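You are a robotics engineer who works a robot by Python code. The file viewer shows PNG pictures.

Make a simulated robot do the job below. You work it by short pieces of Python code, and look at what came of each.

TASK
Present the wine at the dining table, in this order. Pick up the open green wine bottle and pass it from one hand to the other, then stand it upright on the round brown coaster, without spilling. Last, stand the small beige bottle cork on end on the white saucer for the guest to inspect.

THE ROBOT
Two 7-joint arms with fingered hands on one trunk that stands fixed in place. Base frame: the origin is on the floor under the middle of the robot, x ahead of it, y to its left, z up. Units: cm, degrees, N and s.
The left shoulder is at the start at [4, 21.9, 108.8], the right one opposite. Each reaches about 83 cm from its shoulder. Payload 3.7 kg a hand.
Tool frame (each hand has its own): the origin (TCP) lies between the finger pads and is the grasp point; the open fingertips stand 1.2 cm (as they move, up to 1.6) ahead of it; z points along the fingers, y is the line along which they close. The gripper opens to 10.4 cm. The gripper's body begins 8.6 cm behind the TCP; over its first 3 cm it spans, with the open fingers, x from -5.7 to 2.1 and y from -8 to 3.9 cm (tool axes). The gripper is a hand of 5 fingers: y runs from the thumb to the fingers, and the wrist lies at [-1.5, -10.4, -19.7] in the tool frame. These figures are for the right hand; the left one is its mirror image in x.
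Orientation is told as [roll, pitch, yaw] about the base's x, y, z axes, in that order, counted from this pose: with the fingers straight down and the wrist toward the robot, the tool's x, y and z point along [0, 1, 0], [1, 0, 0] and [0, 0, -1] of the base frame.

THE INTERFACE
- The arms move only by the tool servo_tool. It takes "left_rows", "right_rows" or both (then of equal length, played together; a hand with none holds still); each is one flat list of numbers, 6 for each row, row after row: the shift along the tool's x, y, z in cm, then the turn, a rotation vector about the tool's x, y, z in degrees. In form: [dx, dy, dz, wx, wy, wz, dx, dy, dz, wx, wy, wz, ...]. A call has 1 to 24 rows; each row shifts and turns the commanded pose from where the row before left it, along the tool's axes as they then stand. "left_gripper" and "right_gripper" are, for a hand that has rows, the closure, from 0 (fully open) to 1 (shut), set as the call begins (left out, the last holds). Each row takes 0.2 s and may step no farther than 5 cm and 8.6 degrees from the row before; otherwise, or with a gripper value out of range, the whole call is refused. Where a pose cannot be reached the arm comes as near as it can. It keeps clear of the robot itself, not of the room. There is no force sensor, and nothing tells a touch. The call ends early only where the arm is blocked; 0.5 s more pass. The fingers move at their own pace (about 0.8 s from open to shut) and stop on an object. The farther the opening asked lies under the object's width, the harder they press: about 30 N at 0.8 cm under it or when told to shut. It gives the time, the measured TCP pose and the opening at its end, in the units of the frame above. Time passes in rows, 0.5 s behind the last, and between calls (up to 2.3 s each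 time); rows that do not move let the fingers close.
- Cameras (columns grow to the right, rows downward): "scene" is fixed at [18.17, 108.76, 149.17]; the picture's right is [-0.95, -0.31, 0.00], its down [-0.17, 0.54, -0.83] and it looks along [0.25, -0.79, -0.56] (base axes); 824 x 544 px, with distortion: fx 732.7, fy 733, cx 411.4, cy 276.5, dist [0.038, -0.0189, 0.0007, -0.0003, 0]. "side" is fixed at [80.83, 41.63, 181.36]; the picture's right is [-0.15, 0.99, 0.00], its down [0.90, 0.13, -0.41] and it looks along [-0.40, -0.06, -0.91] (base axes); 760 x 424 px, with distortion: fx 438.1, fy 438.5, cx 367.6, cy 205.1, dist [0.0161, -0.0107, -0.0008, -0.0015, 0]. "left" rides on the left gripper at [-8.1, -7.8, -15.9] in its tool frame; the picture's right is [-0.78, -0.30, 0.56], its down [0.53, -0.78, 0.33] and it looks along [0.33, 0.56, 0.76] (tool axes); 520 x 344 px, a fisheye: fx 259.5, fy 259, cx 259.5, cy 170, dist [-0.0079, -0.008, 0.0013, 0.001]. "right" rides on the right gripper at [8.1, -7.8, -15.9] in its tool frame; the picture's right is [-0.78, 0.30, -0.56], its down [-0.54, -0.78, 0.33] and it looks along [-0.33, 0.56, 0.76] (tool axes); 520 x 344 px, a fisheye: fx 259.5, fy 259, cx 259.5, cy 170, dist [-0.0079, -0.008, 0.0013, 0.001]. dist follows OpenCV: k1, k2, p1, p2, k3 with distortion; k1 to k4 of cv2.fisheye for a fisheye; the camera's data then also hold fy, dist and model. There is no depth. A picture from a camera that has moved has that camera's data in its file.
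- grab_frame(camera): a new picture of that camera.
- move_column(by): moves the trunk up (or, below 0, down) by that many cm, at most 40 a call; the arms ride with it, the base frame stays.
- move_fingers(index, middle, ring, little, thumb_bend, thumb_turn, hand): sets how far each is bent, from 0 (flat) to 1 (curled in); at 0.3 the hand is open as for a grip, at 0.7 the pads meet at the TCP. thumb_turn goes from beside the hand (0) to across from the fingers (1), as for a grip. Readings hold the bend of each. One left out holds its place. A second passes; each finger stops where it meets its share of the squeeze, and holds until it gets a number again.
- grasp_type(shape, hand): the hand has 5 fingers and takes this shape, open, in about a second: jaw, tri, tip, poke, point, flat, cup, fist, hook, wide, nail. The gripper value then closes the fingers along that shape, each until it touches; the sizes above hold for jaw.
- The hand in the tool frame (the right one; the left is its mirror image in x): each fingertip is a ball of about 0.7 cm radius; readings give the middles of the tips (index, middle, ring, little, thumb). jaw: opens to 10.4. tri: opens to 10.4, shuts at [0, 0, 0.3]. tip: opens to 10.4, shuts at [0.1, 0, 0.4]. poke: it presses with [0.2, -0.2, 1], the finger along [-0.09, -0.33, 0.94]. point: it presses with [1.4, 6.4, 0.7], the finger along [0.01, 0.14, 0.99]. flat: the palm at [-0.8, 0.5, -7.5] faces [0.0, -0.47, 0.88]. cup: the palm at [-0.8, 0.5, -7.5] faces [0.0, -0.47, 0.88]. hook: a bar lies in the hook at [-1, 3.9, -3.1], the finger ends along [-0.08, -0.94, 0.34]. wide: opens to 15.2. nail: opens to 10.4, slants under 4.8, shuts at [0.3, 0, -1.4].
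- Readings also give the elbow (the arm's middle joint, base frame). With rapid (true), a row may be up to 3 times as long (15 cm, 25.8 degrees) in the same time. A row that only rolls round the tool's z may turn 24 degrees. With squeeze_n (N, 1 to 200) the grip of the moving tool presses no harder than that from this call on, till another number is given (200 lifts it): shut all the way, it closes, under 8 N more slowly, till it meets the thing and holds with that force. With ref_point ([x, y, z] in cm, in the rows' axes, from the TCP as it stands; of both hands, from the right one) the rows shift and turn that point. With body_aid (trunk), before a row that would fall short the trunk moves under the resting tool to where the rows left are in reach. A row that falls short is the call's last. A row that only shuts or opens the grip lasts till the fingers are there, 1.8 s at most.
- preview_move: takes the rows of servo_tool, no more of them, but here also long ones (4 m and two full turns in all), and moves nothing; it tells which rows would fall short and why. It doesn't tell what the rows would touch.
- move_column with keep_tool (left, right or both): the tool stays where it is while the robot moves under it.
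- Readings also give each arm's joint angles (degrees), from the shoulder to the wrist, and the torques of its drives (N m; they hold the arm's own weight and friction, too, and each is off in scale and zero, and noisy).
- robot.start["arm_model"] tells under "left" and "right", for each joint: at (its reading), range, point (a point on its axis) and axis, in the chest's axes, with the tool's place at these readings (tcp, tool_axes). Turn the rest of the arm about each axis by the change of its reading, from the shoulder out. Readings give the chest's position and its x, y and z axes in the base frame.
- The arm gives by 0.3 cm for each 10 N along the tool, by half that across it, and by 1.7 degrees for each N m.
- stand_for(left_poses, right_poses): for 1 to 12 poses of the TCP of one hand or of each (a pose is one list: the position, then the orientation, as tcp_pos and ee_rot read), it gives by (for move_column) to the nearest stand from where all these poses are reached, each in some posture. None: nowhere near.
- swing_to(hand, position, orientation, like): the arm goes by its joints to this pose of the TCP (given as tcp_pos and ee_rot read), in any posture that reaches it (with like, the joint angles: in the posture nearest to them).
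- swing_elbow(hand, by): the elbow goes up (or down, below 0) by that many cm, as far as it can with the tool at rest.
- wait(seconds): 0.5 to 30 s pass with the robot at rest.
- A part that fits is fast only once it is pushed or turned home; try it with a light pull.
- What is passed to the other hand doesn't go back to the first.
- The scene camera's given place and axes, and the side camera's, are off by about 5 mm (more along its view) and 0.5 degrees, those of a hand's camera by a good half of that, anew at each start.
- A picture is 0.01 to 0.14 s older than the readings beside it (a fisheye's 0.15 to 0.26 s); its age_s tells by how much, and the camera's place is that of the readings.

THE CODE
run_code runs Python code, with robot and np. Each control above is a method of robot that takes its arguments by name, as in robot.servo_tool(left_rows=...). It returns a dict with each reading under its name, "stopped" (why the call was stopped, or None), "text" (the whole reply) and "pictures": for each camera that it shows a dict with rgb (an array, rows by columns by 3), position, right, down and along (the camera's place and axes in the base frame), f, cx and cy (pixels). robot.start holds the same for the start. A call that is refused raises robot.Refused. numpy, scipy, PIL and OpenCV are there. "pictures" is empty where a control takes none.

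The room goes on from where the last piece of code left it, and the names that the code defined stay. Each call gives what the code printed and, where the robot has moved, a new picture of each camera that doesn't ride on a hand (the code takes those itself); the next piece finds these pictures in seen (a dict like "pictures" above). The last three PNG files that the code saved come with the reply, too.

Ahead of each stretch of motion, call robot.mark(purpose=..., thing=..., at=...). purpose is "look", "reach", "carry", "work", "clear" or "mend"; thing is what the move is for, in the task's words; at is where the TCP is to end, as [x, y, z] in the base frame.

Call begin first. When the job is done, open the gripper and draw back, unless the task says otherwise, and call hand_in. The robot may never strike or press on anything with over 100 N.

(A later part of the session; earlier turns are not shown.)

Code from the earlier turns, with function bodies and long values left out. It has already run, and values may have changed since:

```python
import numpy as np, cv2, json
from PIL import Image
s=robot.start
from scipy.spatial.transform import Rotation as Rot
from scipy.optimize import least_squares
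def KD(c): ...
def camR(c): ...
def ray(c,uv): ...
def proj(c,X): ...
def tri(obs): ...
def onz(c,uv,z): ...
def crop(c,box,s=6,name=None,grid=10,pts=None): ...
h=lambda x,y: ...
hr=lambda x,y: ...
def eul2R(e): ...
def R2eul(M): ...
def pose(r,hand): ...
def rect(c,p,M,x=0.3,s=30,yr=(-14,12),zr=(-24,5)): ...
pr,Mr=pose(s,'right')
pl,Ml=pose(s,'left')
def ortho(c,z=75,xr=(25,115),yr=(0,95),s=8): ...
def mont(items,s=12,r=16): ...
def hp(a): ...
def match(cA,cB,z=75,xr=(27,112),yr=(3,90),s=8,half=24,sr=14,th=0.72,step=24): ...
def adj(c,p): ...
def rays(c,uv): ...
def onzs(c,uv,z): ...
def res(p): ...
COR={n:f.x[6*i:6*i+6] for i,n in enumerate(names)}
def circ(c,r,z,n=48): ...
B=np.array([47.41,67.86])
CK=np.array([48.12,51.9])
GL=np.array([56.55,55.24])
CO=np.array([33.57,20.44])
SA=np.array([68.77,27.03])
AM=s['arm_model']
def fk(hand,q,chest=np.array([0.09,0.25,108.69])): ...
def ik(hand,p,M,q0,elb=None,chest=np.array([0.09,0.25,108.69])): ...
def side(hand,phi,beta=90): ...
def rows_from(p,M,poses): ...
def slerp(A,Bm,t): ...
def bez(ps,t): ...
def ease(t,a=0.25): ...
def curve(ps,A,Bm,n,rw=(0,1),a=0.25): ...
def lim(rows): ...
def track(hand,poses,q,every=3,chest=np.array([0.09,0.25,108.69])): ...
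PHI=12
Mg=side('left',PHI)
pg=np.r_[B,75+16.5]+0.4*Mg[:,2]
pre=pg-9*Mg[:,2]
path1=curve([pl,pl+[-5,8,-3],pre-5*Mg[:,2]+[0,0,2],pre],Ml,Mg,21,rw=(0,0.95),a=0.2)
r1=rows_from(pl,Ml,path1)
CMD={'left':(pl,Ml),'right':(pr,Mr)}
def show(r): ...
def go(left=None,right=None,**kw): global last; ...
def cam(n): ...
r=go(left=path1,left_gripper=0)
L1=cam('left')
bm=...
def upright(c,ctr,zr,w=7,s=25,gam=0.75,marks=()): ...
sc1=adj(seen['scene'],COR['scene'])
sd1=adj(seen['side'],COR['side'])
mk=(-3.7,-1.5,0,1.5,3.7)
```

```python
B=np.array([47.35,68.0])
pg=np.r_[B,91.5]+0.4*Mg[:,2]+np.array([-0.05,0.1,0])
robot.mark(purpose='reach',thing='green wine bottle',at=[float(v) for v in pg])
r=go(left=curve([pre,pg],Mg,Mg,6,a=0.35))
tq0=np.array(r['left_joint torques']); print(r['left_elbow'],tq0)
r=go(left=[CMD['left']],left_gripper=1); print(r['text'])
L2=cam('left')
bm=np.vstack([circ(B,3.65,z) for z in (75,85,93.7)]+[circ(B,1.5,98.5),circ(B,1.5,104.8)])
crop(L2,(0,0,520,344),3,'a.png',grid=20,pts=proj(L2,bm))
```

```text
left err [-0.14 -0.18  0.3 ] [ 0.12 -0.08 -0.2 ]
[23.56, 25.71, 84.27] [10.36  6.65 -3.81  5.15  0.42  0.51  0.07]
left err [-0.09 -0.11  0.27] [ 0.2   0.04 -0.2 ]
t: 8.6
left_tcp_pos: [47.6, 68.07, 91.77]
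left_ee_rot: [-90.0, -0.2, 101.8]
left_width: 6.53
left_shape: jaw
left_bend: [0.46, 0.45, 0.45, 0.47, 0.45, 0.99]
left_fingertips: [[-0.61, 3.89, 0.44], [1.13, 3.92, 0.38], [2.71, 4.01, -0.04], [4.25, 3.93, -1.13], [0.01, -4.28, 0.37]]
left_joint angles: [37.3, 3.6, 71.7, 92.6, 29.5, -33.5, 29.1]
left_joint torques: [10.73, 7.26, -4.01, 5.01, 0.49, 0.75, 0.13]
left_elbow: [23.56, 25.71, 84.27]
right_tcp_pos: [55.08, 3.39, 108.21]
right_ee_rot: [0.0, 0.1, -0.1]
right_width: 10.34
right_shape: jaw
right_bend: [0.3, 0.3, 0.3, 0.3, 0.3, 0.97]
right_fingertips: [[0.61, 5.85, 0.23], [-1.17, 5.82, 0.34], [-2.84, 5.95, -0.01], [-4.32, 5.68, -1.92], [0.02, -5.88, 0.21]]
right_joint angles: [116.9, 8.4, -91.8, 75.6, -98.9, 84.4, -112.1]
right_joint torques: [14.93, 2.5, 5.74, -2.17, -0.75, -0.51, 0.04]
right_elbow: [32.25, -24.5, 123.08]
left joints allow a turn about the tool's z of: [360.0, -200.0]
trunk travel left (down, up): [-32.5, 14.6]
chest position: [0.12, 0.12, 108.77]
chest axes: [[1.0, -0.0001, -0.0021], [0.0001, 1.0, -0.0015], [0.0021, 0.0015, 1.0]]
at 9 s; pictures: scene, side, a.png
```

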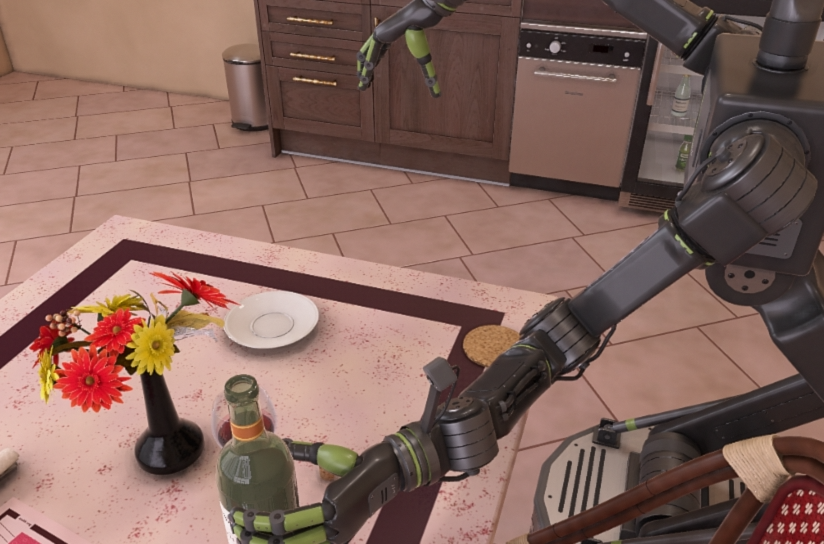

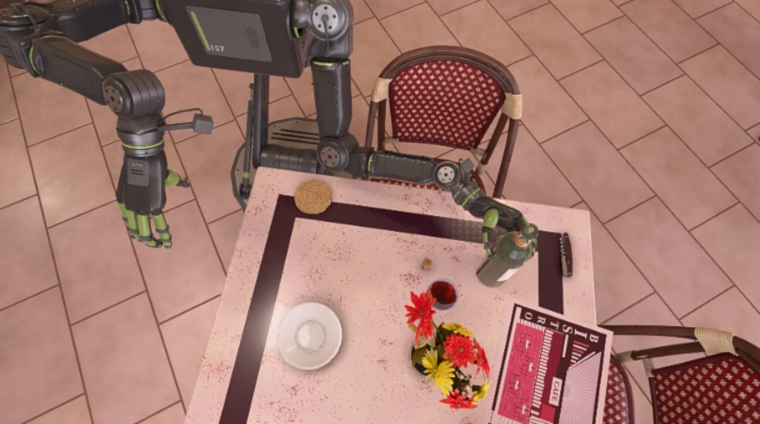

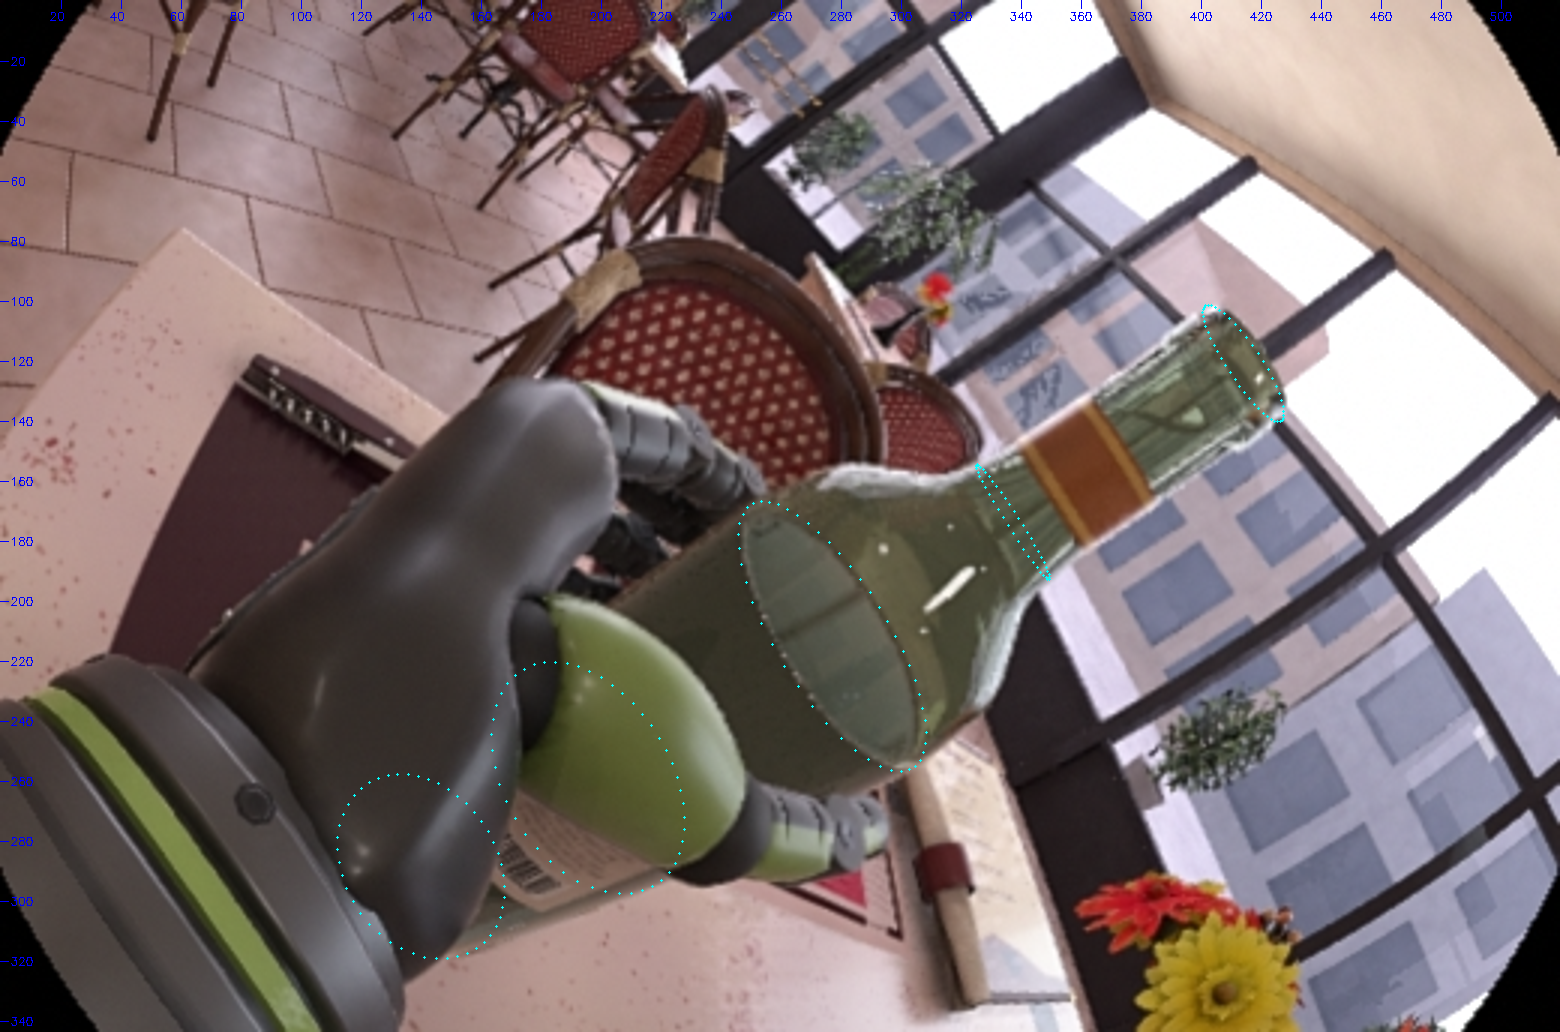

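```python
pL,ML=pose(last,'left'); qL=last['left_joint angles']; qR=last['right_joint angles']
print('bottle bottom in left tool',ML.T@(np.r_[B,75]-pL))
H=np.array([49,14.]); ZB=81.0
MhL=side('left',-45); phL=np.r_[H,ZB+16.6]+0.3*MhL[:,2]
lift=pg+[-0.3,-0.3,4]
pathC=curve([lift,lift+[-4,-3,3],[36,45,99],[44,22,98],phL],Mg,MhL,24,a=0.25)
print(lim(rows_from(lift,Mg,pathC)))
qLh=track('left',pathC,qL)
print('min dist glass',min(np.linalg.norm(p[:2]-GL) for p,_ in pathC))
MhR=side('right',90); phR=np.r_[H,ZB+7.8]+0.4*MhR[:,2]; preR=phR-11*MhR[:,2]
pathR=curve([pr,pr+[-2,-7,-6],preR+[0,-5,2],preR],Mr,MhR,24,rw=(0,0.95))
qRh=track('right',pathR+[(phR,MhR)],qR)
McR=side('right',98); pcR=np.r_[CO,75.5+7.8]+0.4*McR[:,2]
print('place'); track('right',curve([phR,pcR+[0,0,5],pcR],MhR,McR,10),qRh)
print('cork')
Mk=side('left',-5,25); pk=np.r_[CK,78.2]
out=phL-8*MhL[:,2]
qk=track('left',curve([phL,out],MhL,MhL,3)+curve([out,out+[-3,8,2],pk-12*Mk[:,2],pk-7*Mk[:,2]],MhL,Mk,15)+[(pk,Mk)],qLh)
Ms=side('left',-60,25); ps=np.r_[SA,78.8]
print('saucer'); track('left',curve([pk,pk+[-1,-3,10],[55,35,86],ps+[0,0,6],ps],Mk,Ms,20),qk)
```

```text
bottle bottom in left tool [16.76983711 -0.07593482 -0.25903157]
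(24, np.float64(3.17), np.float64(3.17))
0 [47.2 67.7 95.6] [ 42.   3.  72.  97.  23. -39.  32.] err 0.0 elb [25. 26. 86.] wr [30. 54. 94.]
3 [45.1 64.7 96.8] [ 39.   1.  72. 106.  25. -48.  34.] err 0.0 elb [24. 24. 85.] wr [27. 52. 95.]
6 [42.5 56.7 97.9] [ 33.  -6.  72. 122.  30. -60.  36.] err 0.0 elb [22. 21. 83.] wr [23. 47. 96.]
9 [41.4 47.3 98.3] [ 28. -15.  69. 134.  36. -68.  37.] err 0.0 elb [19. 15. 82.] wr [20. 40. 97.]
12 [41.8 37.8 98.3] [ 16. -23.  57. 143.  37. -67.  41.] err 0.0 elb [13. 11. 80.] wr [20. 35. 97.]
15 [43.4 28.5 98.2] [ -1. -19.  31. 144.  31. -54.  54.] err 0.42 elb [ 5. 13. 78.] wr [21. 29. 96.]
18 [46.3 19.7 97.9] [ -3. -21.  15. 142.  23. -52.  55.] err 0.0 elb [ 4. 11. 79.] wr [24. 24. 96.]
21 [48.7 14.7 97.6] [ -1. -23.   9. 136.  21. -51.  53.] err 0.0 elb [ 6. 10. 79.] wr [27. 21. 96.]
23 [49.2 13.8 97.6] [  0. -23.   8. 135.  20. -50.  53.] err 0.0 elb [ 6. 10. 79.] wr [28. 20. 96.]
min dist glass 14.055492881850604
0 [ 55.    3.3 108.4] [ 117.    8.  -92.   75.  -99.   84. -112.] err 0.0 elb [ 32. -25. 123.] wr [ 45.   2. 128.]
3 [ 54.7   2.1 107.3] [ 114.   15.  -90.   83. -100.   80. -108.] err 0.0 elb [ 32. -28. 122.] wr [ 44.  -2. 127.]
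6 [ 53.7   0.3 104.5] [ 108.   27.  -88.   96. -103.   69.  -99.] err 0.0 elb [ 32. -35. 118.] wr [ 43.  -8. 122.]
9 [ 52.6  -0.9 101. ] [  98.   39.  -86.  107. -110.   54.  -91.] err 0.0 elb [ 30. -40. 112.] wr [ 42. -14. 116.]
12 [51.3 -1.1 97.3] [  84.   47.  -84.  113. -122.   37.  -82.] err 0.0 elb [ 27. -44. 107.] wr [ 41. -18. 108.]
15 [50.2 -0.5 93.6] [  64.   49.  -76.  113. -138.   22.  -71.] err 0.0 elb [ 24. -44.  99.] wr [ 40. -19.  99.]
18 [49.3  1.3 90.4] [  42.   42.  -63.  108. -149.    8.  -69.] err 0.0 elb [ 21. -42.  91.] wr [ 39. -18.  91.]
21 [49.  3. 89.] [  35.   37.  -59.  104. -152.    2.  -70.] err 0.0 elb [ 20. -39.  88.] wr [ 39. -17.  87.]
24 [49.  14.4 88.8] [  32.   16.  -56.   96. -161.   12.  -74.] err 0.0 elb [ 22. -29.  83.] wr [39. -5. 87.]
place
0 [48.5 14.6 88.8] [  32.   16.  -56.   96. -162.   12.  -74.] err 0.0 elb [ 21. -29.  83.] wr [38. -5. 87.]
3 [42.6 17.  88.3] [  24.   13.  -55.  103. -164.   16.  -79.] err 0.0 elb [ 18. -27.  81.] wr [33. -3. 87.]
6 [35.9 19.8 86.5] [  14.    9.  -56.  107. -164.   17.  -89.] err 0.0 elb [ 13. -25.  78.] wr [28. -1. 85.]
9 [33.5 20.8 83.3] [  11.    9.  -58.  103. -164.   11.  -92.] err 0.0 elb [ 11. -25.  78.] wr [26. -0. 82.]
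cork
0 [47.6 15.4 97.6] [ -2. -21.  10. 138.  24. -52.  54.] err 0.0 elb [ 5. 11. 79.] wr [26. 22. 96.]
3 [43.4 19.8 97.7] [ -8.  -9.  17. 144.  33. -52.  62.] err 0.32 elb [ 1. 18. 77.] wr [22. 26. 96.]
6 [42.3 26.3 97.4] [-35.  77.  13. 144. -14. -46. 172.] err 1.75 elb [  2.  53. 102.] wr [22. 32. 99.]
9 [42.3 35.7 94.7] [-66.  76.  56. 144.  20. -57. 149.] err 0.0 elb [ -1.  53. 105.] wr [ 22.  35. 104.]
12 [43.  44.7 90.8] [-66.  80.  60. 131.  35. -67. 134.] err 0.0 elb [  1.  53. 106.] wr [ 27.  40. 105.]
15 [44.6 51.5 86. ] [-66.  91.  54. 115.  40. -73. 131.] err 0.0 elb [  6.  54. 109.] wr [ 33.  43. 103.]
18 [48.1 51.9 78.2] [-66. 109.  33. 102.  40. -61. 149.] err 0.0 elb [ 15.  51. 112.] wr [38. 42. 95.]
saucer
0 [48.1 51.8 78.4] [-65. 109.  33. 102.  40. -61. 148.] err 0.0 elb [ 15.  52. 112.] wr [37. 42. 96.]
3 [48.3 49.9 81.7] [-59. 106.  34. 107.  41. -63. 140.] err 0.0 elb [ 13.  52. 112.] wr [37. 41. 99.]
6 [51.3 44.  84.9] [-57. 111.  36. 109.  45. -61. 134.] err 0.0 elb [ 15.  51. 114.] wr [ 38.  38. 102.]
9 [56.  38.  85.4] [-61. 121.  39. 104.  48. -53. 131.] err 0.0 elb [ 20.  48. 116.] wr [ 42.  34. 103.]
12 [61.4 32.6 84.5] [-66. 133.  40.  93.  53. -41. 126.] err 0.0 elb [ 25.  44. 117.] wr [ 47.  32. 102.]
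15 [66.9 28.3 82. ] [-66. 147.  28.  81.  59. -22. 125.] err 1.79 elb [ 29.  38. 118.] wr [ 51.  31. 100.]
18 [68.8 27.  79.1] [-66. 147.  25.  82.  51. -16. 130.] err 5.13 elb [ 29.  38. 118.] wr [51. 32. 99.]
19 [68.8 27.  78.8] [-66. 147.  25.  82.  50. -15. 131.] err 5.3 elb [ 29.  38. 118.] wr [51. 32. 99.]
at 9 s; pictures: none, as the robot has not moved
```

```python
H=np.array([46,20.]); ZB=81.0
MhL=side('left',-75); phL=np.r_[H,ZB+16.6]+0.3*MhL[:,2]
lift=pg+[-0.2,-0.2,4]
pathC=curve([lift,lift+[-4,-3,3],[40,50,99],[46,34,98],phL],Mg,MhL,24,rw=(0,0.8),a=0.25)
print(lim(rows_from(lift,Mg,pathC)))
qLh=track('left',pathC,qL)
print('min dist glass',min(np.linalg.norm(p[:2]-GL) for p,_ in pathC))
MhR=side('right',108); phR=np.r_[H,ZB+7.8]+0.4*MhR[:,2]; preR=phR-10*MhR[:,2]
pathR=curve([pr,pr+[-1,-2,-7],preR-5*MhR[:,2]+[0,0,2],preR],Mr,MhR,24,rw=(0,0.9))
qRh=track('right',pathR+[(phR,MhR)],qR)
McR=side('right',112); pcR=np.r_[CO,75.5+7.8]+0.4*McR[:,2]
pathP=curve([phR,pcR+[0,0,5],pcR],MhR,McR,10)
print('place'); track('right',pathP,qRh)
print('cork')
Mk=side('left',-10,25); pk=np.r_[CK,78.2]
out=phL-8*MhL[:,2]
qk=track('left',curve([phL,out],MhL,MhL,3)+curve([out,out+[-1,8,0],pk-12*Mk[:,2],pk-7*Mk[:,2]],MhL,Mk,15)+[(pk,Mk)],qLh)
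Ms=side('left',-60,25); ps=np.r_[SA,78.8]
print('saucer'); track('left',curve([pk,pk+[-1,-3,10],[55,35,86],ps+[0,0,6],ps],Mk,Ms,20),qk)
print(robot.preview_move(left_rows=rows_from(pg,Mg,[(lift,Mg)]+pathC[1:]),right_rows=rows_from(pr,Mr,pathR))['text'])
print(robot.preview_move(right_rows=rows_from(pr,Mr,pathR[1::2]+[(phR,MhR)]+pathP))['text'])
```

```text
(24, np.float64(2.77), np.float64(6.04))
0 [47.3 67.9 95.6] [ 42.   4.  72.  96.  23. -39.  32.] err 0.0 elb [25. 26. 86.] wr [30. 54. 94.]
3 [45.5 65.2 96.8] [ 38.   5.  72. 103.  29. -51.  33.] err 0.0 elb [24. 26. 84.] wr [27. 53. 95.]
6 [43.6 58.2 97.9] [ 31.   5.  72. 112.  42. -68.  35.] err 0.0 elb [21. 27. 82.] wr [22. 52. 96.]
9 [43.2 50.  98.3] [ 26.   4.  70. 116.  55. -82.  37.] err 0.0 elb [19. 26. 81.] wr [21. 51. 97.]
12 [43.8 41.7 98.3] [ 25.   3.  66. 117.  64. -92.  37.] err 0.0 elb [18. 26. 81.] wr [23. 50. 97.]
15 [44.8 33.5 98.1] [ 26.   1.  58. 114.  70. -99.  37.] err 0.0 elb [19. 24. 81.] wr [27. 47. 97.]
18 [45.8 25.5 97.8] [  25.   -6.   50.  117.   68. -100.   36.] err 0.0 elb [19. 20. 81.] wr [31. 42. 96.]
21 [46.1 20.6 97.6] [ 23. -14.  45. 122.  63. -97.  35.] err 0.0 elb [18. 16. 81.] wr [31. 37. 96.]
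23 [46.1 19.7 97.6] [ 23. -15.  44. 122.  62. -96.  35.] err 0.0 elb [17. 15. 81.] wr [31. 36. 96.]
min dist glass 13.222323209965934
0 [ 55.1   3.3 108.4] [ 117.    8.  -92.   75.  -99.   84. -112.] err 0.0 elb [ 32. -24. 123.] wr [ 45.   2. 128.]
3 [ 54.8   3.  106.8] [ 113.   14.  -90.   81.  -99.   79. -109.] err 0.0 elb [ 33. -27. 121.] wr [ 45.  -1. 126.]
6 [ 54.1   2.9 103.5] [ 105.   23.  -87.   90. -100.   67. -104.] err 0.0 elb [ 33. -33. 117.] wr [ 45.  -7. 122.]
9 [53.1  3.6 99.8] [  94.   32.  -84.   97. -102.   51. -102.] err 0.0 elb [ 32. -37. 111.] wr [ 46. -11. 115.]
12 [52.1  4.8 96.3] [  81.   36.  -82.   99. -100.   33. -106.] err 0.0 elb [ 31. -39. 105.] wr [ 46. -14. 107.]
15 [50.9  6.5 93. ] [  65.   35.  -75.   96.  -83.   20. -127.] err 0.0 elb [ 29. -38.  98.] wr [ 46. -15.  98.]
18 [49.8  8.8 90.2] [  41.   24.  -52.   87.  -63.   27. -162.] err 0.0 elb [ 24. -33.  87.] wr [ 46. -13.  89.]
21 [49.1 10.5 89. ] [  38.   20.  -52.   85.  -62.   27. -165.] err 0.0 elb [ 24. -31.  86.] wr [ 45. -11.  87.]
24 [45.9 20.4 88.8] [  43.   11.  -65.   84.  -69.   12. -157.] err 0.0 elb [ 26. -26.  86.] wr [42. -2. 87.]
place
0 [45.5 20.4 88.8] [  43.   12.  -66.   84.  -69.   11. -157.] err 0.0 elb [ 26. -27.  86.] wr [42. -2. 87.]
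3 [40.5 20.6 88.3] [  48.   17.  -79.   93.  -69.   -1. -151.] err 0.0 elb [ 27. -29.  88.] wr [37. -2. 87.]
6 [35.  20.8 86.3] [  47.   18.  -87.  100.  -67.   -8. -154.] err 0.0 elb [ 27. -30.  88.] wr [32. -1. 85.]
9 [33.4 20.8 83.3] [  43.   18.  -88.   97.  -92.   -9. -133.] err 0.0 elb [ 25. -30.  86.] wr [31. -1. 82.]
cork
0 [45.5 21.9 97.6] [ 23. -12.  47. 121.  65. -98.  36.] err 0.0 elb [18. 17. 81.] wr [30. 38. 96.]
3 [44.  27.8 97.6] [  24.   -3.   53.  117.   71. -102.   37.] err 0.0 elb [18. 22. 80.] wr [29. 44. 96.]
6 [43.6 32.9 96.7] [  23.    4.   54.  121.   62. -104.   43.] err 0.0 elb [18. 26. 80.] wr [ 26.  46. 100.]
9 [43.4 40.3 94.1] [  21.   14.   51.  123.   45. -104.   47.] err 0.0 elb [16. 31. 81.] wr [ 25.  47. 104.]
12 [43.7 47.3 90.4] [  18.   21.   42.  121.   24. -102.   50.] err 0.0 elb [14. 35. 82.] wr [ 27.  46. 105.]
15 [44.7 52.1 85.8] [ 16.  24.  31. 114.   3. -97.  56.] err 0.0 elb [14. 36. 82.] wr [ 32.  45. 103.]
18 [48.1 51.9 78.2] [ 15.  20.  24. 102.  -6. -84.  62.] err 0.0 elb [13. 34. 81.] wr [37. 43. 95.]
saucer
0 [48.1 51.8 78.4] [ 15.  20.  24. 103.  -6. -85.  62.] err 0.0 elb [13. 34. 81.] wr [37. 43. 96.]
3 [48.3 49.9 81.7] [ 17.  22.  23. 107.  -2. -90.  58.] err 0.0 elb [14. 34. 81.] wr [36. 42. 99.]
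6 [51.3 44.  84.9] [ 22.  21.  17. 109.   1. -95.  55.] err 0.0 elb [17. 34. 82.] wr [ 38.  39. 102.]
9 [56.  38.  85.4] [ 29.  18.   9. 104.   2. -93.  52.] err 0.0 elb [20. 32. 83.] wr [ 42.  35. 103.]
12 [61.4 32.6 84.5] [ 35.  15.   3.  93.   5. -86.  48.] err 0.0 elb [23. 30. 85.] wr [ 47.  32. 102.]
15 [66.9 28.3 82. ] [ 42.  12.  -1.  76.   8. -75.  41.] err 0.0 elb [26. 29. 87.] wr [53. 30. 99.]
18 [68.8 27.  79.1] [ 44.  12.  -2.  67.  12. -67.  36.] err 0.0 elb [27. 28. 88.] wr [55. 30. 96.]
19 [68.8 27.  78.8] [ 43.  12.  -2.  67.  12. -67.  35.] err 0.0 elb [27. 28. 88.] wr [55. 30. 96.]
every row is in reach
left fingertips at the last pose, as now bent (base frame): [[49.9, 20.3, 98.4], [49.9, 20.3, 96.7], [49.9, 20.7, 95.1], [49.5, 21.8, 93.6], [42.1, 18.2, 97.8]]
right fingertips at the last pose, as now bent (base frame): [[54.3, 12.8, 89.4], [54.4, 12.9, 87.7], [54.5, 12.6, 86.0], [54.9, 10.7, 84.5], [43.2, 9.1, 88.8]]
every row is in reach
right fingertips at the last pose, as now bent (base frame): [[38.6, 23.1, 83.9], [38.7, 23.3, 82.2], [38.8, 22.9, 80.5], [39.4, 21.1, 79.0], [27.8, 18.6, 83.3]]
at 9 s; pictures: scene, side
```

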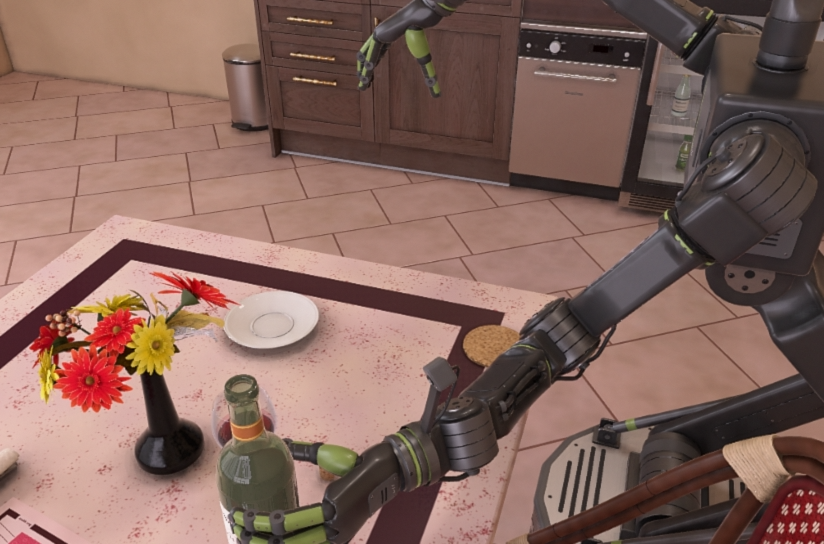

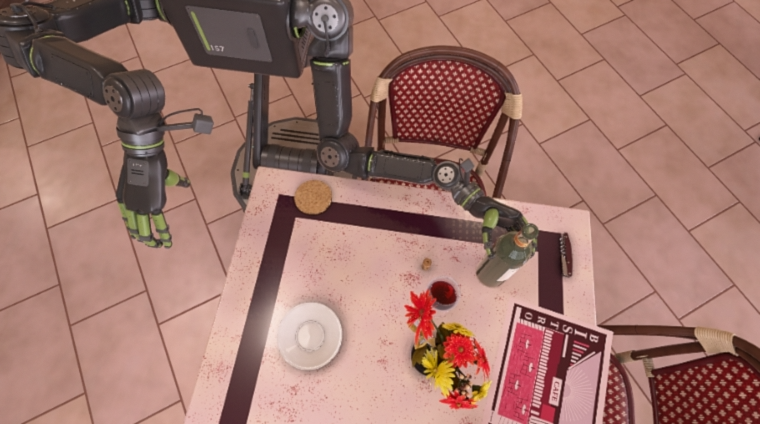

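```python
def smin(hand,q):
    P,Q,_=fk(hand,q); J=[]
    for i in range(7):
        d=np.array(q,float); d[i]+=0.01; P2,Q2,_=fk(hand,d)
        J.append(np.r_[(P2-P)/30,Rot.from_matrix(Q2@Q.T).as_rotvec()]/np.radians(0.01))
    return np.linalg.svd(np.array(J))[1][5]
def sim(hand,poses,q):
    out=[]
    for P,Q in poses:
        q,e,pts=ik(hand,P,Q,np.array(q,float)); out.append((q,e,pts))
    return out
for Hh,th,th2 in [((46,28),75,85),((46,28),85,90),((46,28),92,95),((46,28),100,100),((45,32),90,90),((47,24),80,85),((47,24),95,90)]:
    M1=side('right',th); p1=np.r_[Hh,88.8]+0.4*M1[:,2]; p0=p1-10*M1[:,2]
    pa=curve([pr,pr+[-2,0,-7],p0-5*M1[:,2]+[0,0,2],p0],Mr,M1,24,rw=(0,0.9))
    M2=side('right',th2); p2=np.r_[CO,83.3]+0.4*M2[:,2]
    o=sim('right',pa+curve([p0,p1],M1,M1,4)+curve([p1,p2+[0,0,5],p2],M1,M2,10),qR)
    print(Hh,th,th2,'smin',np.round([min(smin('right',x[0]) for x in o[:28]),min(smin('right',x[0]) for x in o[28:])],2))
    for k in (23,27,37): print('   ',o[k][0].round(0),o[k][2][3].round(0),o[k][2][5].round(0))
for Hh,th in [((46,28),-50),((46,28),-62),((45,32),-50)]:
    M1=side('left',th); p1=np.r_[Hh,97.6]
    o=sim('left',curve([lift,lift+[-4,-3,3],[41,50,99],p1],Mg,M1,20,rw=(0,0.9)),qL)
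    print(Hh,th,o[-1][0].round(0),o[-1][2][3].round(0),o[-1][2][5].round(0))
```

```text
(46, 28) 75 85 smin [0.3  0.31]
    [  -7.  -23.  -29.  105. -160.   25. -132.] [ 2. -9. 80.] [28.  2. 87.]
    [   9.  -23.  -36.   82. -164.   12. -118.] [10. -8. 81.] [33. 10. 85.]
    [ -12.   -7.  -43.  106. -155.   15. -128.] [ -1. -16.  78.] [21.  2. 82.]
(46, 28) 85 90 smin [0.3 0.3]
    [  14.   -1.  -43.  101. -164.   22.  -96.] [ 13. -20.  78.] [33. -0. 87.]
    [  14.  -21.  -39.   83. -164.   18. -112.] [12. -9. 81.] [34. 10. 87.]
    [  -3.   -0.  -48.  105. -159.   15. -113.] [  4. -20.  77.] [23.  1. 82.]
(46, 28) 92 95 smin [0.29 0.29]
    [  30.   10.  -56.   96. -164.   14.  -76.] [ 21. -26.  82.] [37. -2. 87.]
    [  27.  -10.  -52.   81. -164.   15.  -90.] [ 19. -15.  82.] [36.  8. 87.]
    [   6.    6.  -55.  104. -163.   13.  -98.] [  8. -24.  77.] [25.  0. 82.]
(46, 28) 100 100 smin [0.21 0.25]
    [  45.   15.  -70.   88. -147.    3.  -76.] [ 27. -28.  87.] [41. -3. 87.]
    [  41.   -2.  -65.   77. -154.    7.  -80.] [ 25. -19.  85.] [39.  7. 87.]
    [  15.   11.  -61.  103. -164.   10.  -87.] [ 13. -26.  79.] [27. -0. 82.]
(45, 32) 90 90 smin [0.28 0.28]
    [  22.   -1.  -50.   94. -164.   18.  -89.] [ 17. -20.  80.] [35.  3. 87.]
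    [  21.  -21.  -45.   75. -164.   15. -104.] [16. -9. 82.] [35. 13. 87.]
    [  -2.    0.  -49.  105. -162.   14. -109.] [  4. -21.  77.] [23.  1. 82.]
(47, 24) 80 85 smin [0.31 0.32]
    [   8.   -1.  -37.  107. -164.   24. -101.] [ 10. -20.  78.] [32. -3. 87.]
    [   8.  -22.  -34.   89. -164.   20. -118.] [10. -9. 80.] [33.  7. 87.]
    [ -10.   -6.  -44.  106. -161.   14. -120.] [ -0. -17.  78.] [21.  2. 82.]
(47, 24) 95 90 smin [0.24 0.3 ]
    [  39.   20.  -63.   95. -160.    7.  -68.] [ 24. -31.  85.] [39. -6. 87.]
    [  36.    2.  -60.   84. -164.   11.  -75.] [ 23. -21.  83.] [38.  4. 87.]
    [  -2.    1.  -49.  105. -164.   14. -107.] [  4. -21.  77.] [23.  1. 82.]
(46, 28) -50 [ 22. -20.  53. 132.  51. -86.  34.] [16. 13. 81.] [25. 36. 96.]
(46, 28) -62 [ 24. -11.  53. 123.  61. -93.  36.] [18. 18. 80.] [28. 41. 96.]
(45, 32) -50 [ 23. -13.  58. 128.  57. -89.  36.] [17. 17. 80.] [24. 40. 96.]
at 9 s; pictures: none, as the robot has not moved
```

```python
H=np.array([46,26.]); ZB=81.0
MhL=side('left',-60); phL=np.r_[H,ZB+16.6]+0.26*MhL[:,2]
robot.mark(purpose='carry',thing='green wine bottle',at=[float(v) for v in phL])
r=go(left=curve([pg,lift],Mg,Mg,5,a=0.4)); 
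for k in ['left_tcp_pos','left_ee_rot','left_width','left_fingertips','left_joint torques','chest position']: print(k,r[k])
L3=cam('left'); p3,M3=pose(r,'left')
bmT=(bm-pL)@ML
crop(L3,(100,60,460,344),4,'a.png',grid=20,pts=proj(L3,bmT@M3.T+p3))
```

```text
left err [-0.   -0.04  0.25] [ 0.1   0.02 -0.2 ]
left_tcp_pos [47.49, 67.94, 95.75]
left_ee_rot [-90.0, -0.1, 101.8]
left_width 5.93
left_fingertips [[-0.48, 3.88, 0.4], [1.19, 3.85, 0.4], [2.77, 3.96, 0.08], [4.38, 3.75, -1.17], [0.1, -4.17, 0.31]]
left_joint torques [16.03, 9.96, -7.65, 8.95, 2.22, 1.9, 0.46]
chest position [0.31, 0.21, 108.68]
at 11 s; pictures: scene, side, a.png
```

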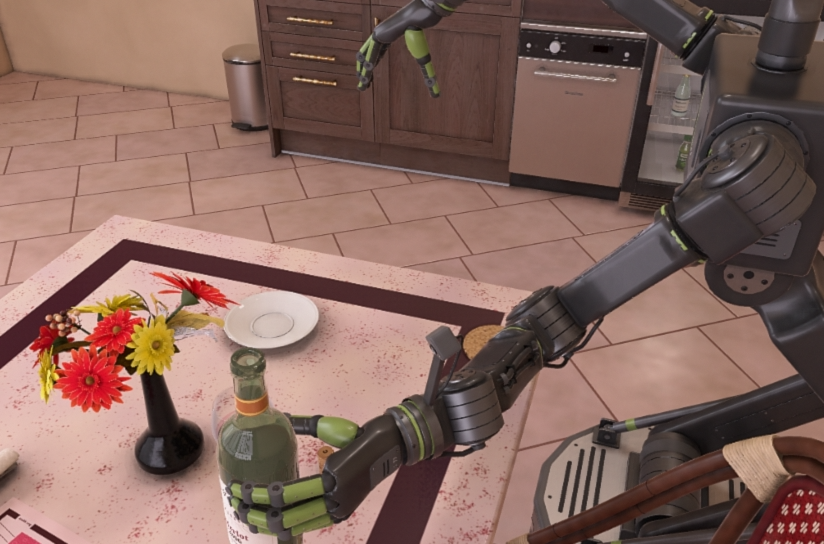

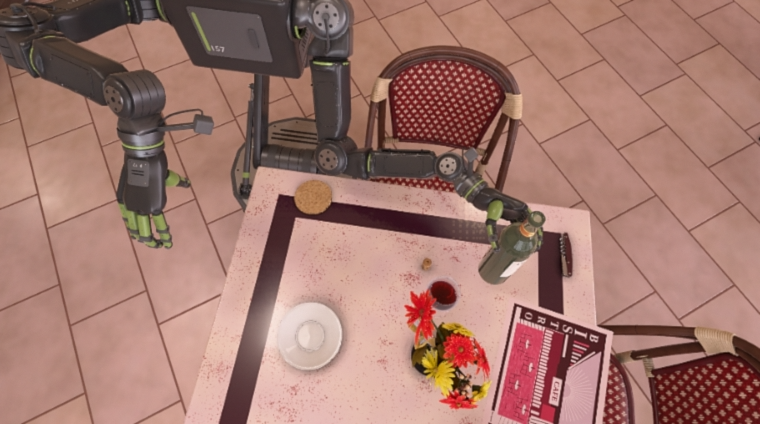

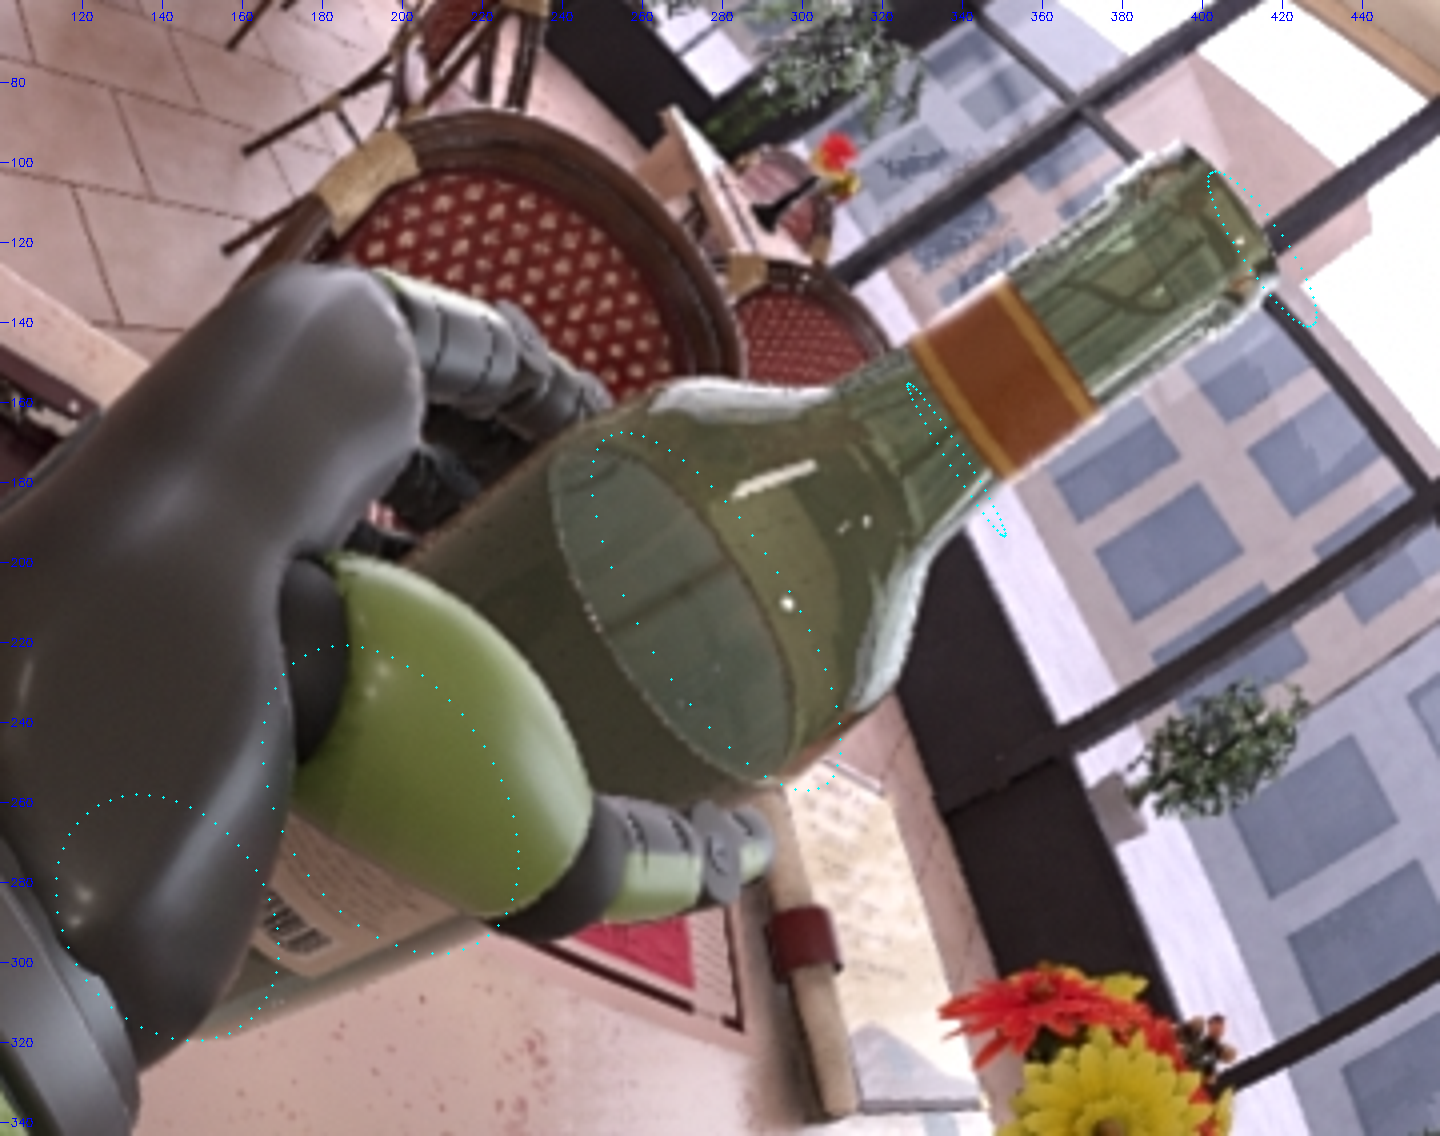

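```python
g=robot.wait(seconds=0.5); last=g
for k in ['t','left_tcp_pos','left_width','left_fingertips']: print(k,g[k])
L4=cam('left'); sc4=cam('scene'); sd4=cam('side')
c0=p3[:2]-0.26*M3[:2,2]
Image.fromarray(np.hstack([upright(c,c0,(75,112),s=28,w=6,marks=mk) for c in (L3,L4,sc4,sd4)])).save('a.png')
a=cv2.cvtColor(L3['rgb'],cv2.COLOR_RGB2GRAY).astype(np.float32); b=cv2.cvtColor(L4['rgb'],cv2.COLOR_RGB2GRAY).astype(np.float32)
print(cv2.phaseCorrelate(a[120:190,320:380],b[120:190,320:380]))
```

```text
t 11.3
left_tcp_pos [47.5, 67.94, 95.75]
left_width 5.93
left_fingertips [[-0.48, 3.88, 0.4], [1.19, 3.85, 0.4], [2.77, 3.87, 0.09], [4.38, 3.75, -1.17], [0.02, -4.1, 0.3]]
((-0.11266397859363053, -0.6952548203515363), 0.8979066773697182)
at 11 s; pictures: scene, side, a.png
```

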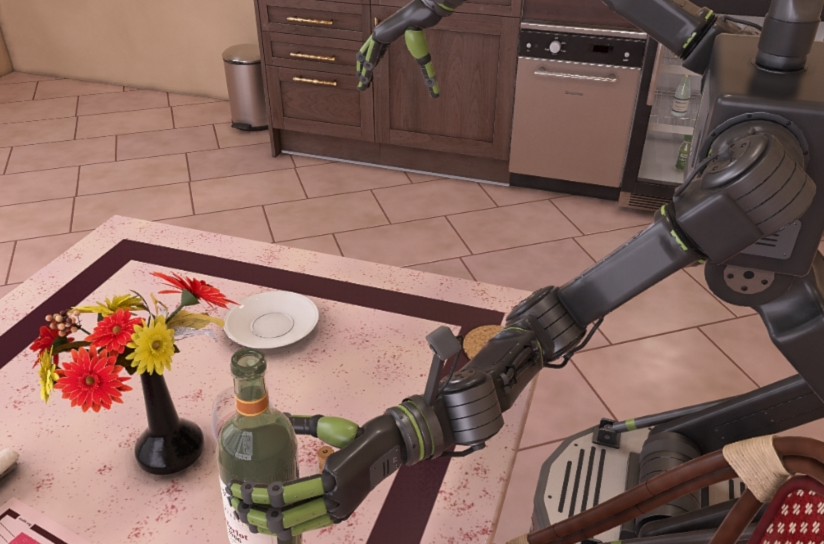

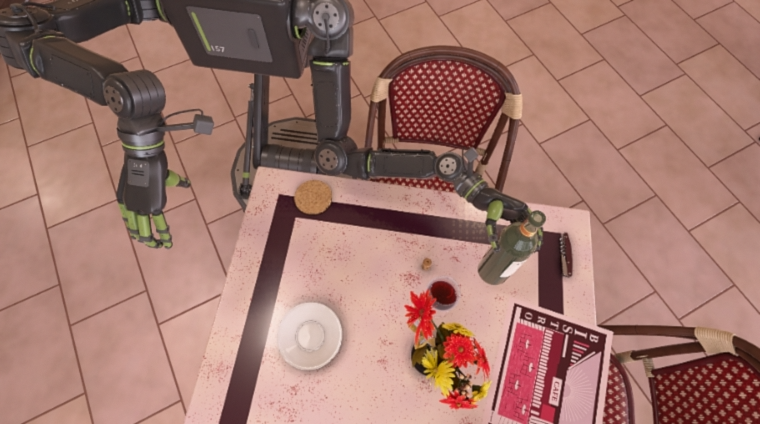

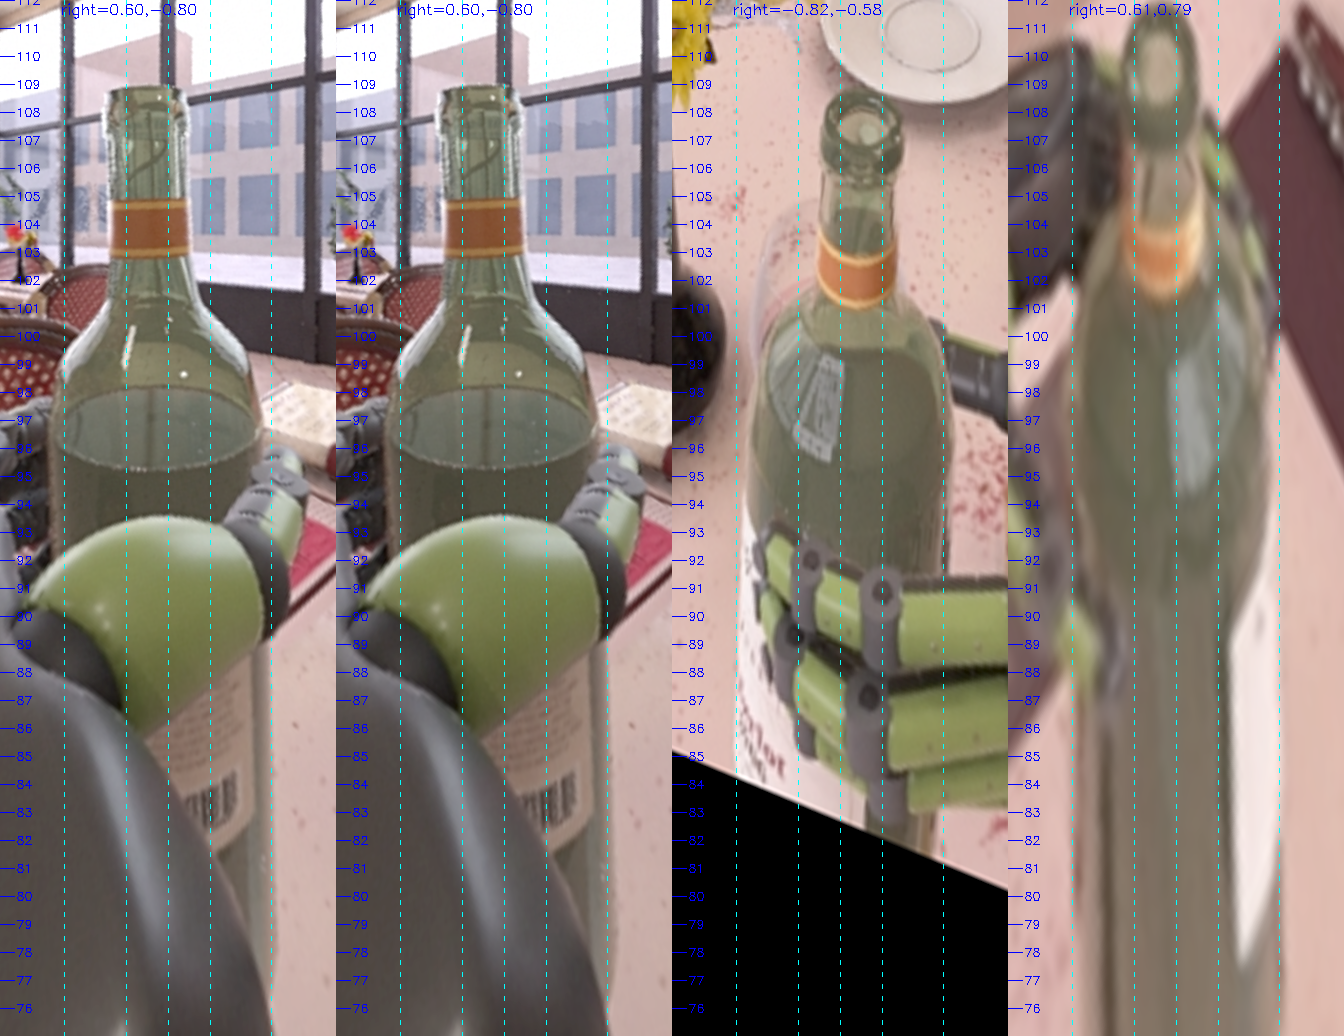

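```python
pathC=curve([lift,lift+[-4,-3,3],[40,52,99],[45,38,98],phL],Mg,MhL,24,rw=(0,0.9),a=0.3)
MhR=side('right',101); phR=np.r_[H,ZB+7.3]+0.4*MhR[:,2]; preR=phR-10*MhR[:,2]
pathR=curve([pr,pr+[-2,0,-7],preR-5*MhR[:,2]+[0,0,2],preR],Mr,MhR,24,rw=(0,0.92))
ra,rb=rows_from(lift,Mg,pathC),rows_from(pr,Mr,pathR)
print(lim(ra),lim(rb),'glass',min(np.linalg.norm(p[:2]-GL) for p,_ in pathC))
pv=robot.preview_move(left_rows=ra,right_rows=rb)['text']; print(pv)
assert pv.startswith('every row')
robot.mark(purpose='carry',thing='green wine bottle',at=[float(v) for v in phL])
r=go(left=pathC,right=pathR,right_gripper=0); print(r['text'])
L5=cam('left'); R5=cam('right'); sc5=cam('scene'); sd5=cam('side')
Image.fromarray(np.hstack([upright(c,H,(76,114),s=26,w=7,marks=mk) for c in (L5,R5,sc5,sd5)])).save('a.png')
crop(R5,(0,0,520,344),2,'b.png',grid=20)
```

```text
(24, np.float64(2.61), np.float64(4.76)) (24, np.float64(1.45), np.float64(5.46)) glass 13.477757356389706
every row is in reach
left fingertips at the last pose, as now bent (base frame): [[49.6, 27.3, 98.3], [49.7, 27.3, 96.6], [49.5, 27.5, 95.0], [48.8, 28.6, 93.5], [42.7, 23.4, 97.8]]
right fingertips at the last pose, as now bent (base frame): [[53.4, 17.9, 88.9], [53.5, 18.0, 87.2], [53.6, 17.6, 85.5], [53.7, 15.7, 84.0], [42.0, 15.5, 88.3]]
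left err [-0.07 -0.11  0.2 ] [-0.15  0.26  0.3 ]
right err [-0.06 -0.26 -0.04] [-0.02  0.1   0.2 ]
t: 17.3
left_tcp_pos: [46.06, 25.66, 97.8]
left_ee_rot: [-90.0, 0.3, 30.3]
left_width: 5.87
left_shape: jaw
left_bend: [0.46, 0.46, 0.46, 0.48, 0.49, 1.0]
left_fingertips: [[-0.41, 3.82, 0.3], [1.2, 3.82, 0.35], [2.9, 3.92, 0.02], [4.38, 3.75, -1.17], [0.14, -4.0, 0.37]]
left_joint angles: [-0.2, 11.8, 28.8, 128.3, 67.2, -57.2, 54.5]
left_joint torques: [9.63, 4.83, 1.39, 8.88, 1.87, 2.9, 0.45]
left_elbow: [5.56, 29.38, 77.81]
right_tcp_pos: [47.77, 16.32, 88.26]
right_ee_rot: [90.0, 0.1, 11.2]
right_width: 10.34
right_shape: jaw
right_bend: [0.3, 0.3, 0.3, 0.3, 0.3, 0.97]
right_fingertips: [[0.61, 5.85, 0.23], [-1.17, 5.82, 0.34], [-2.84, 5.95, -0.01], [-4.32, 5.68, -1.92], [0.02, -5.88, 0.21]]
right_joint angles: [47.4, 19.5, -73.3, 89.1, -141.6, -1.0, -78.0]
right_joint torques: [12.32, -0.14, 6.22, 5.36, -0.12, -1.34, -0.09]
right_elbow: [26.75, -30.97, 88.49]
left joints allow a turn about the tool's z of: [210.0, -170.0]
right joints allow a turn about the tool's z of: [150.0, -90.0]
trunk travel left (down, up): [-32.5, 14.6]
chest position: [0.23, 0.1, 108.82]
chest axes: [[1.0, 0.0, -0.0021], [0.0, 1.0, -0.0014], [0.0021, 0.0014, 1.0]]
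at 17 s; pictures: scene, side, a.png, b.png
```

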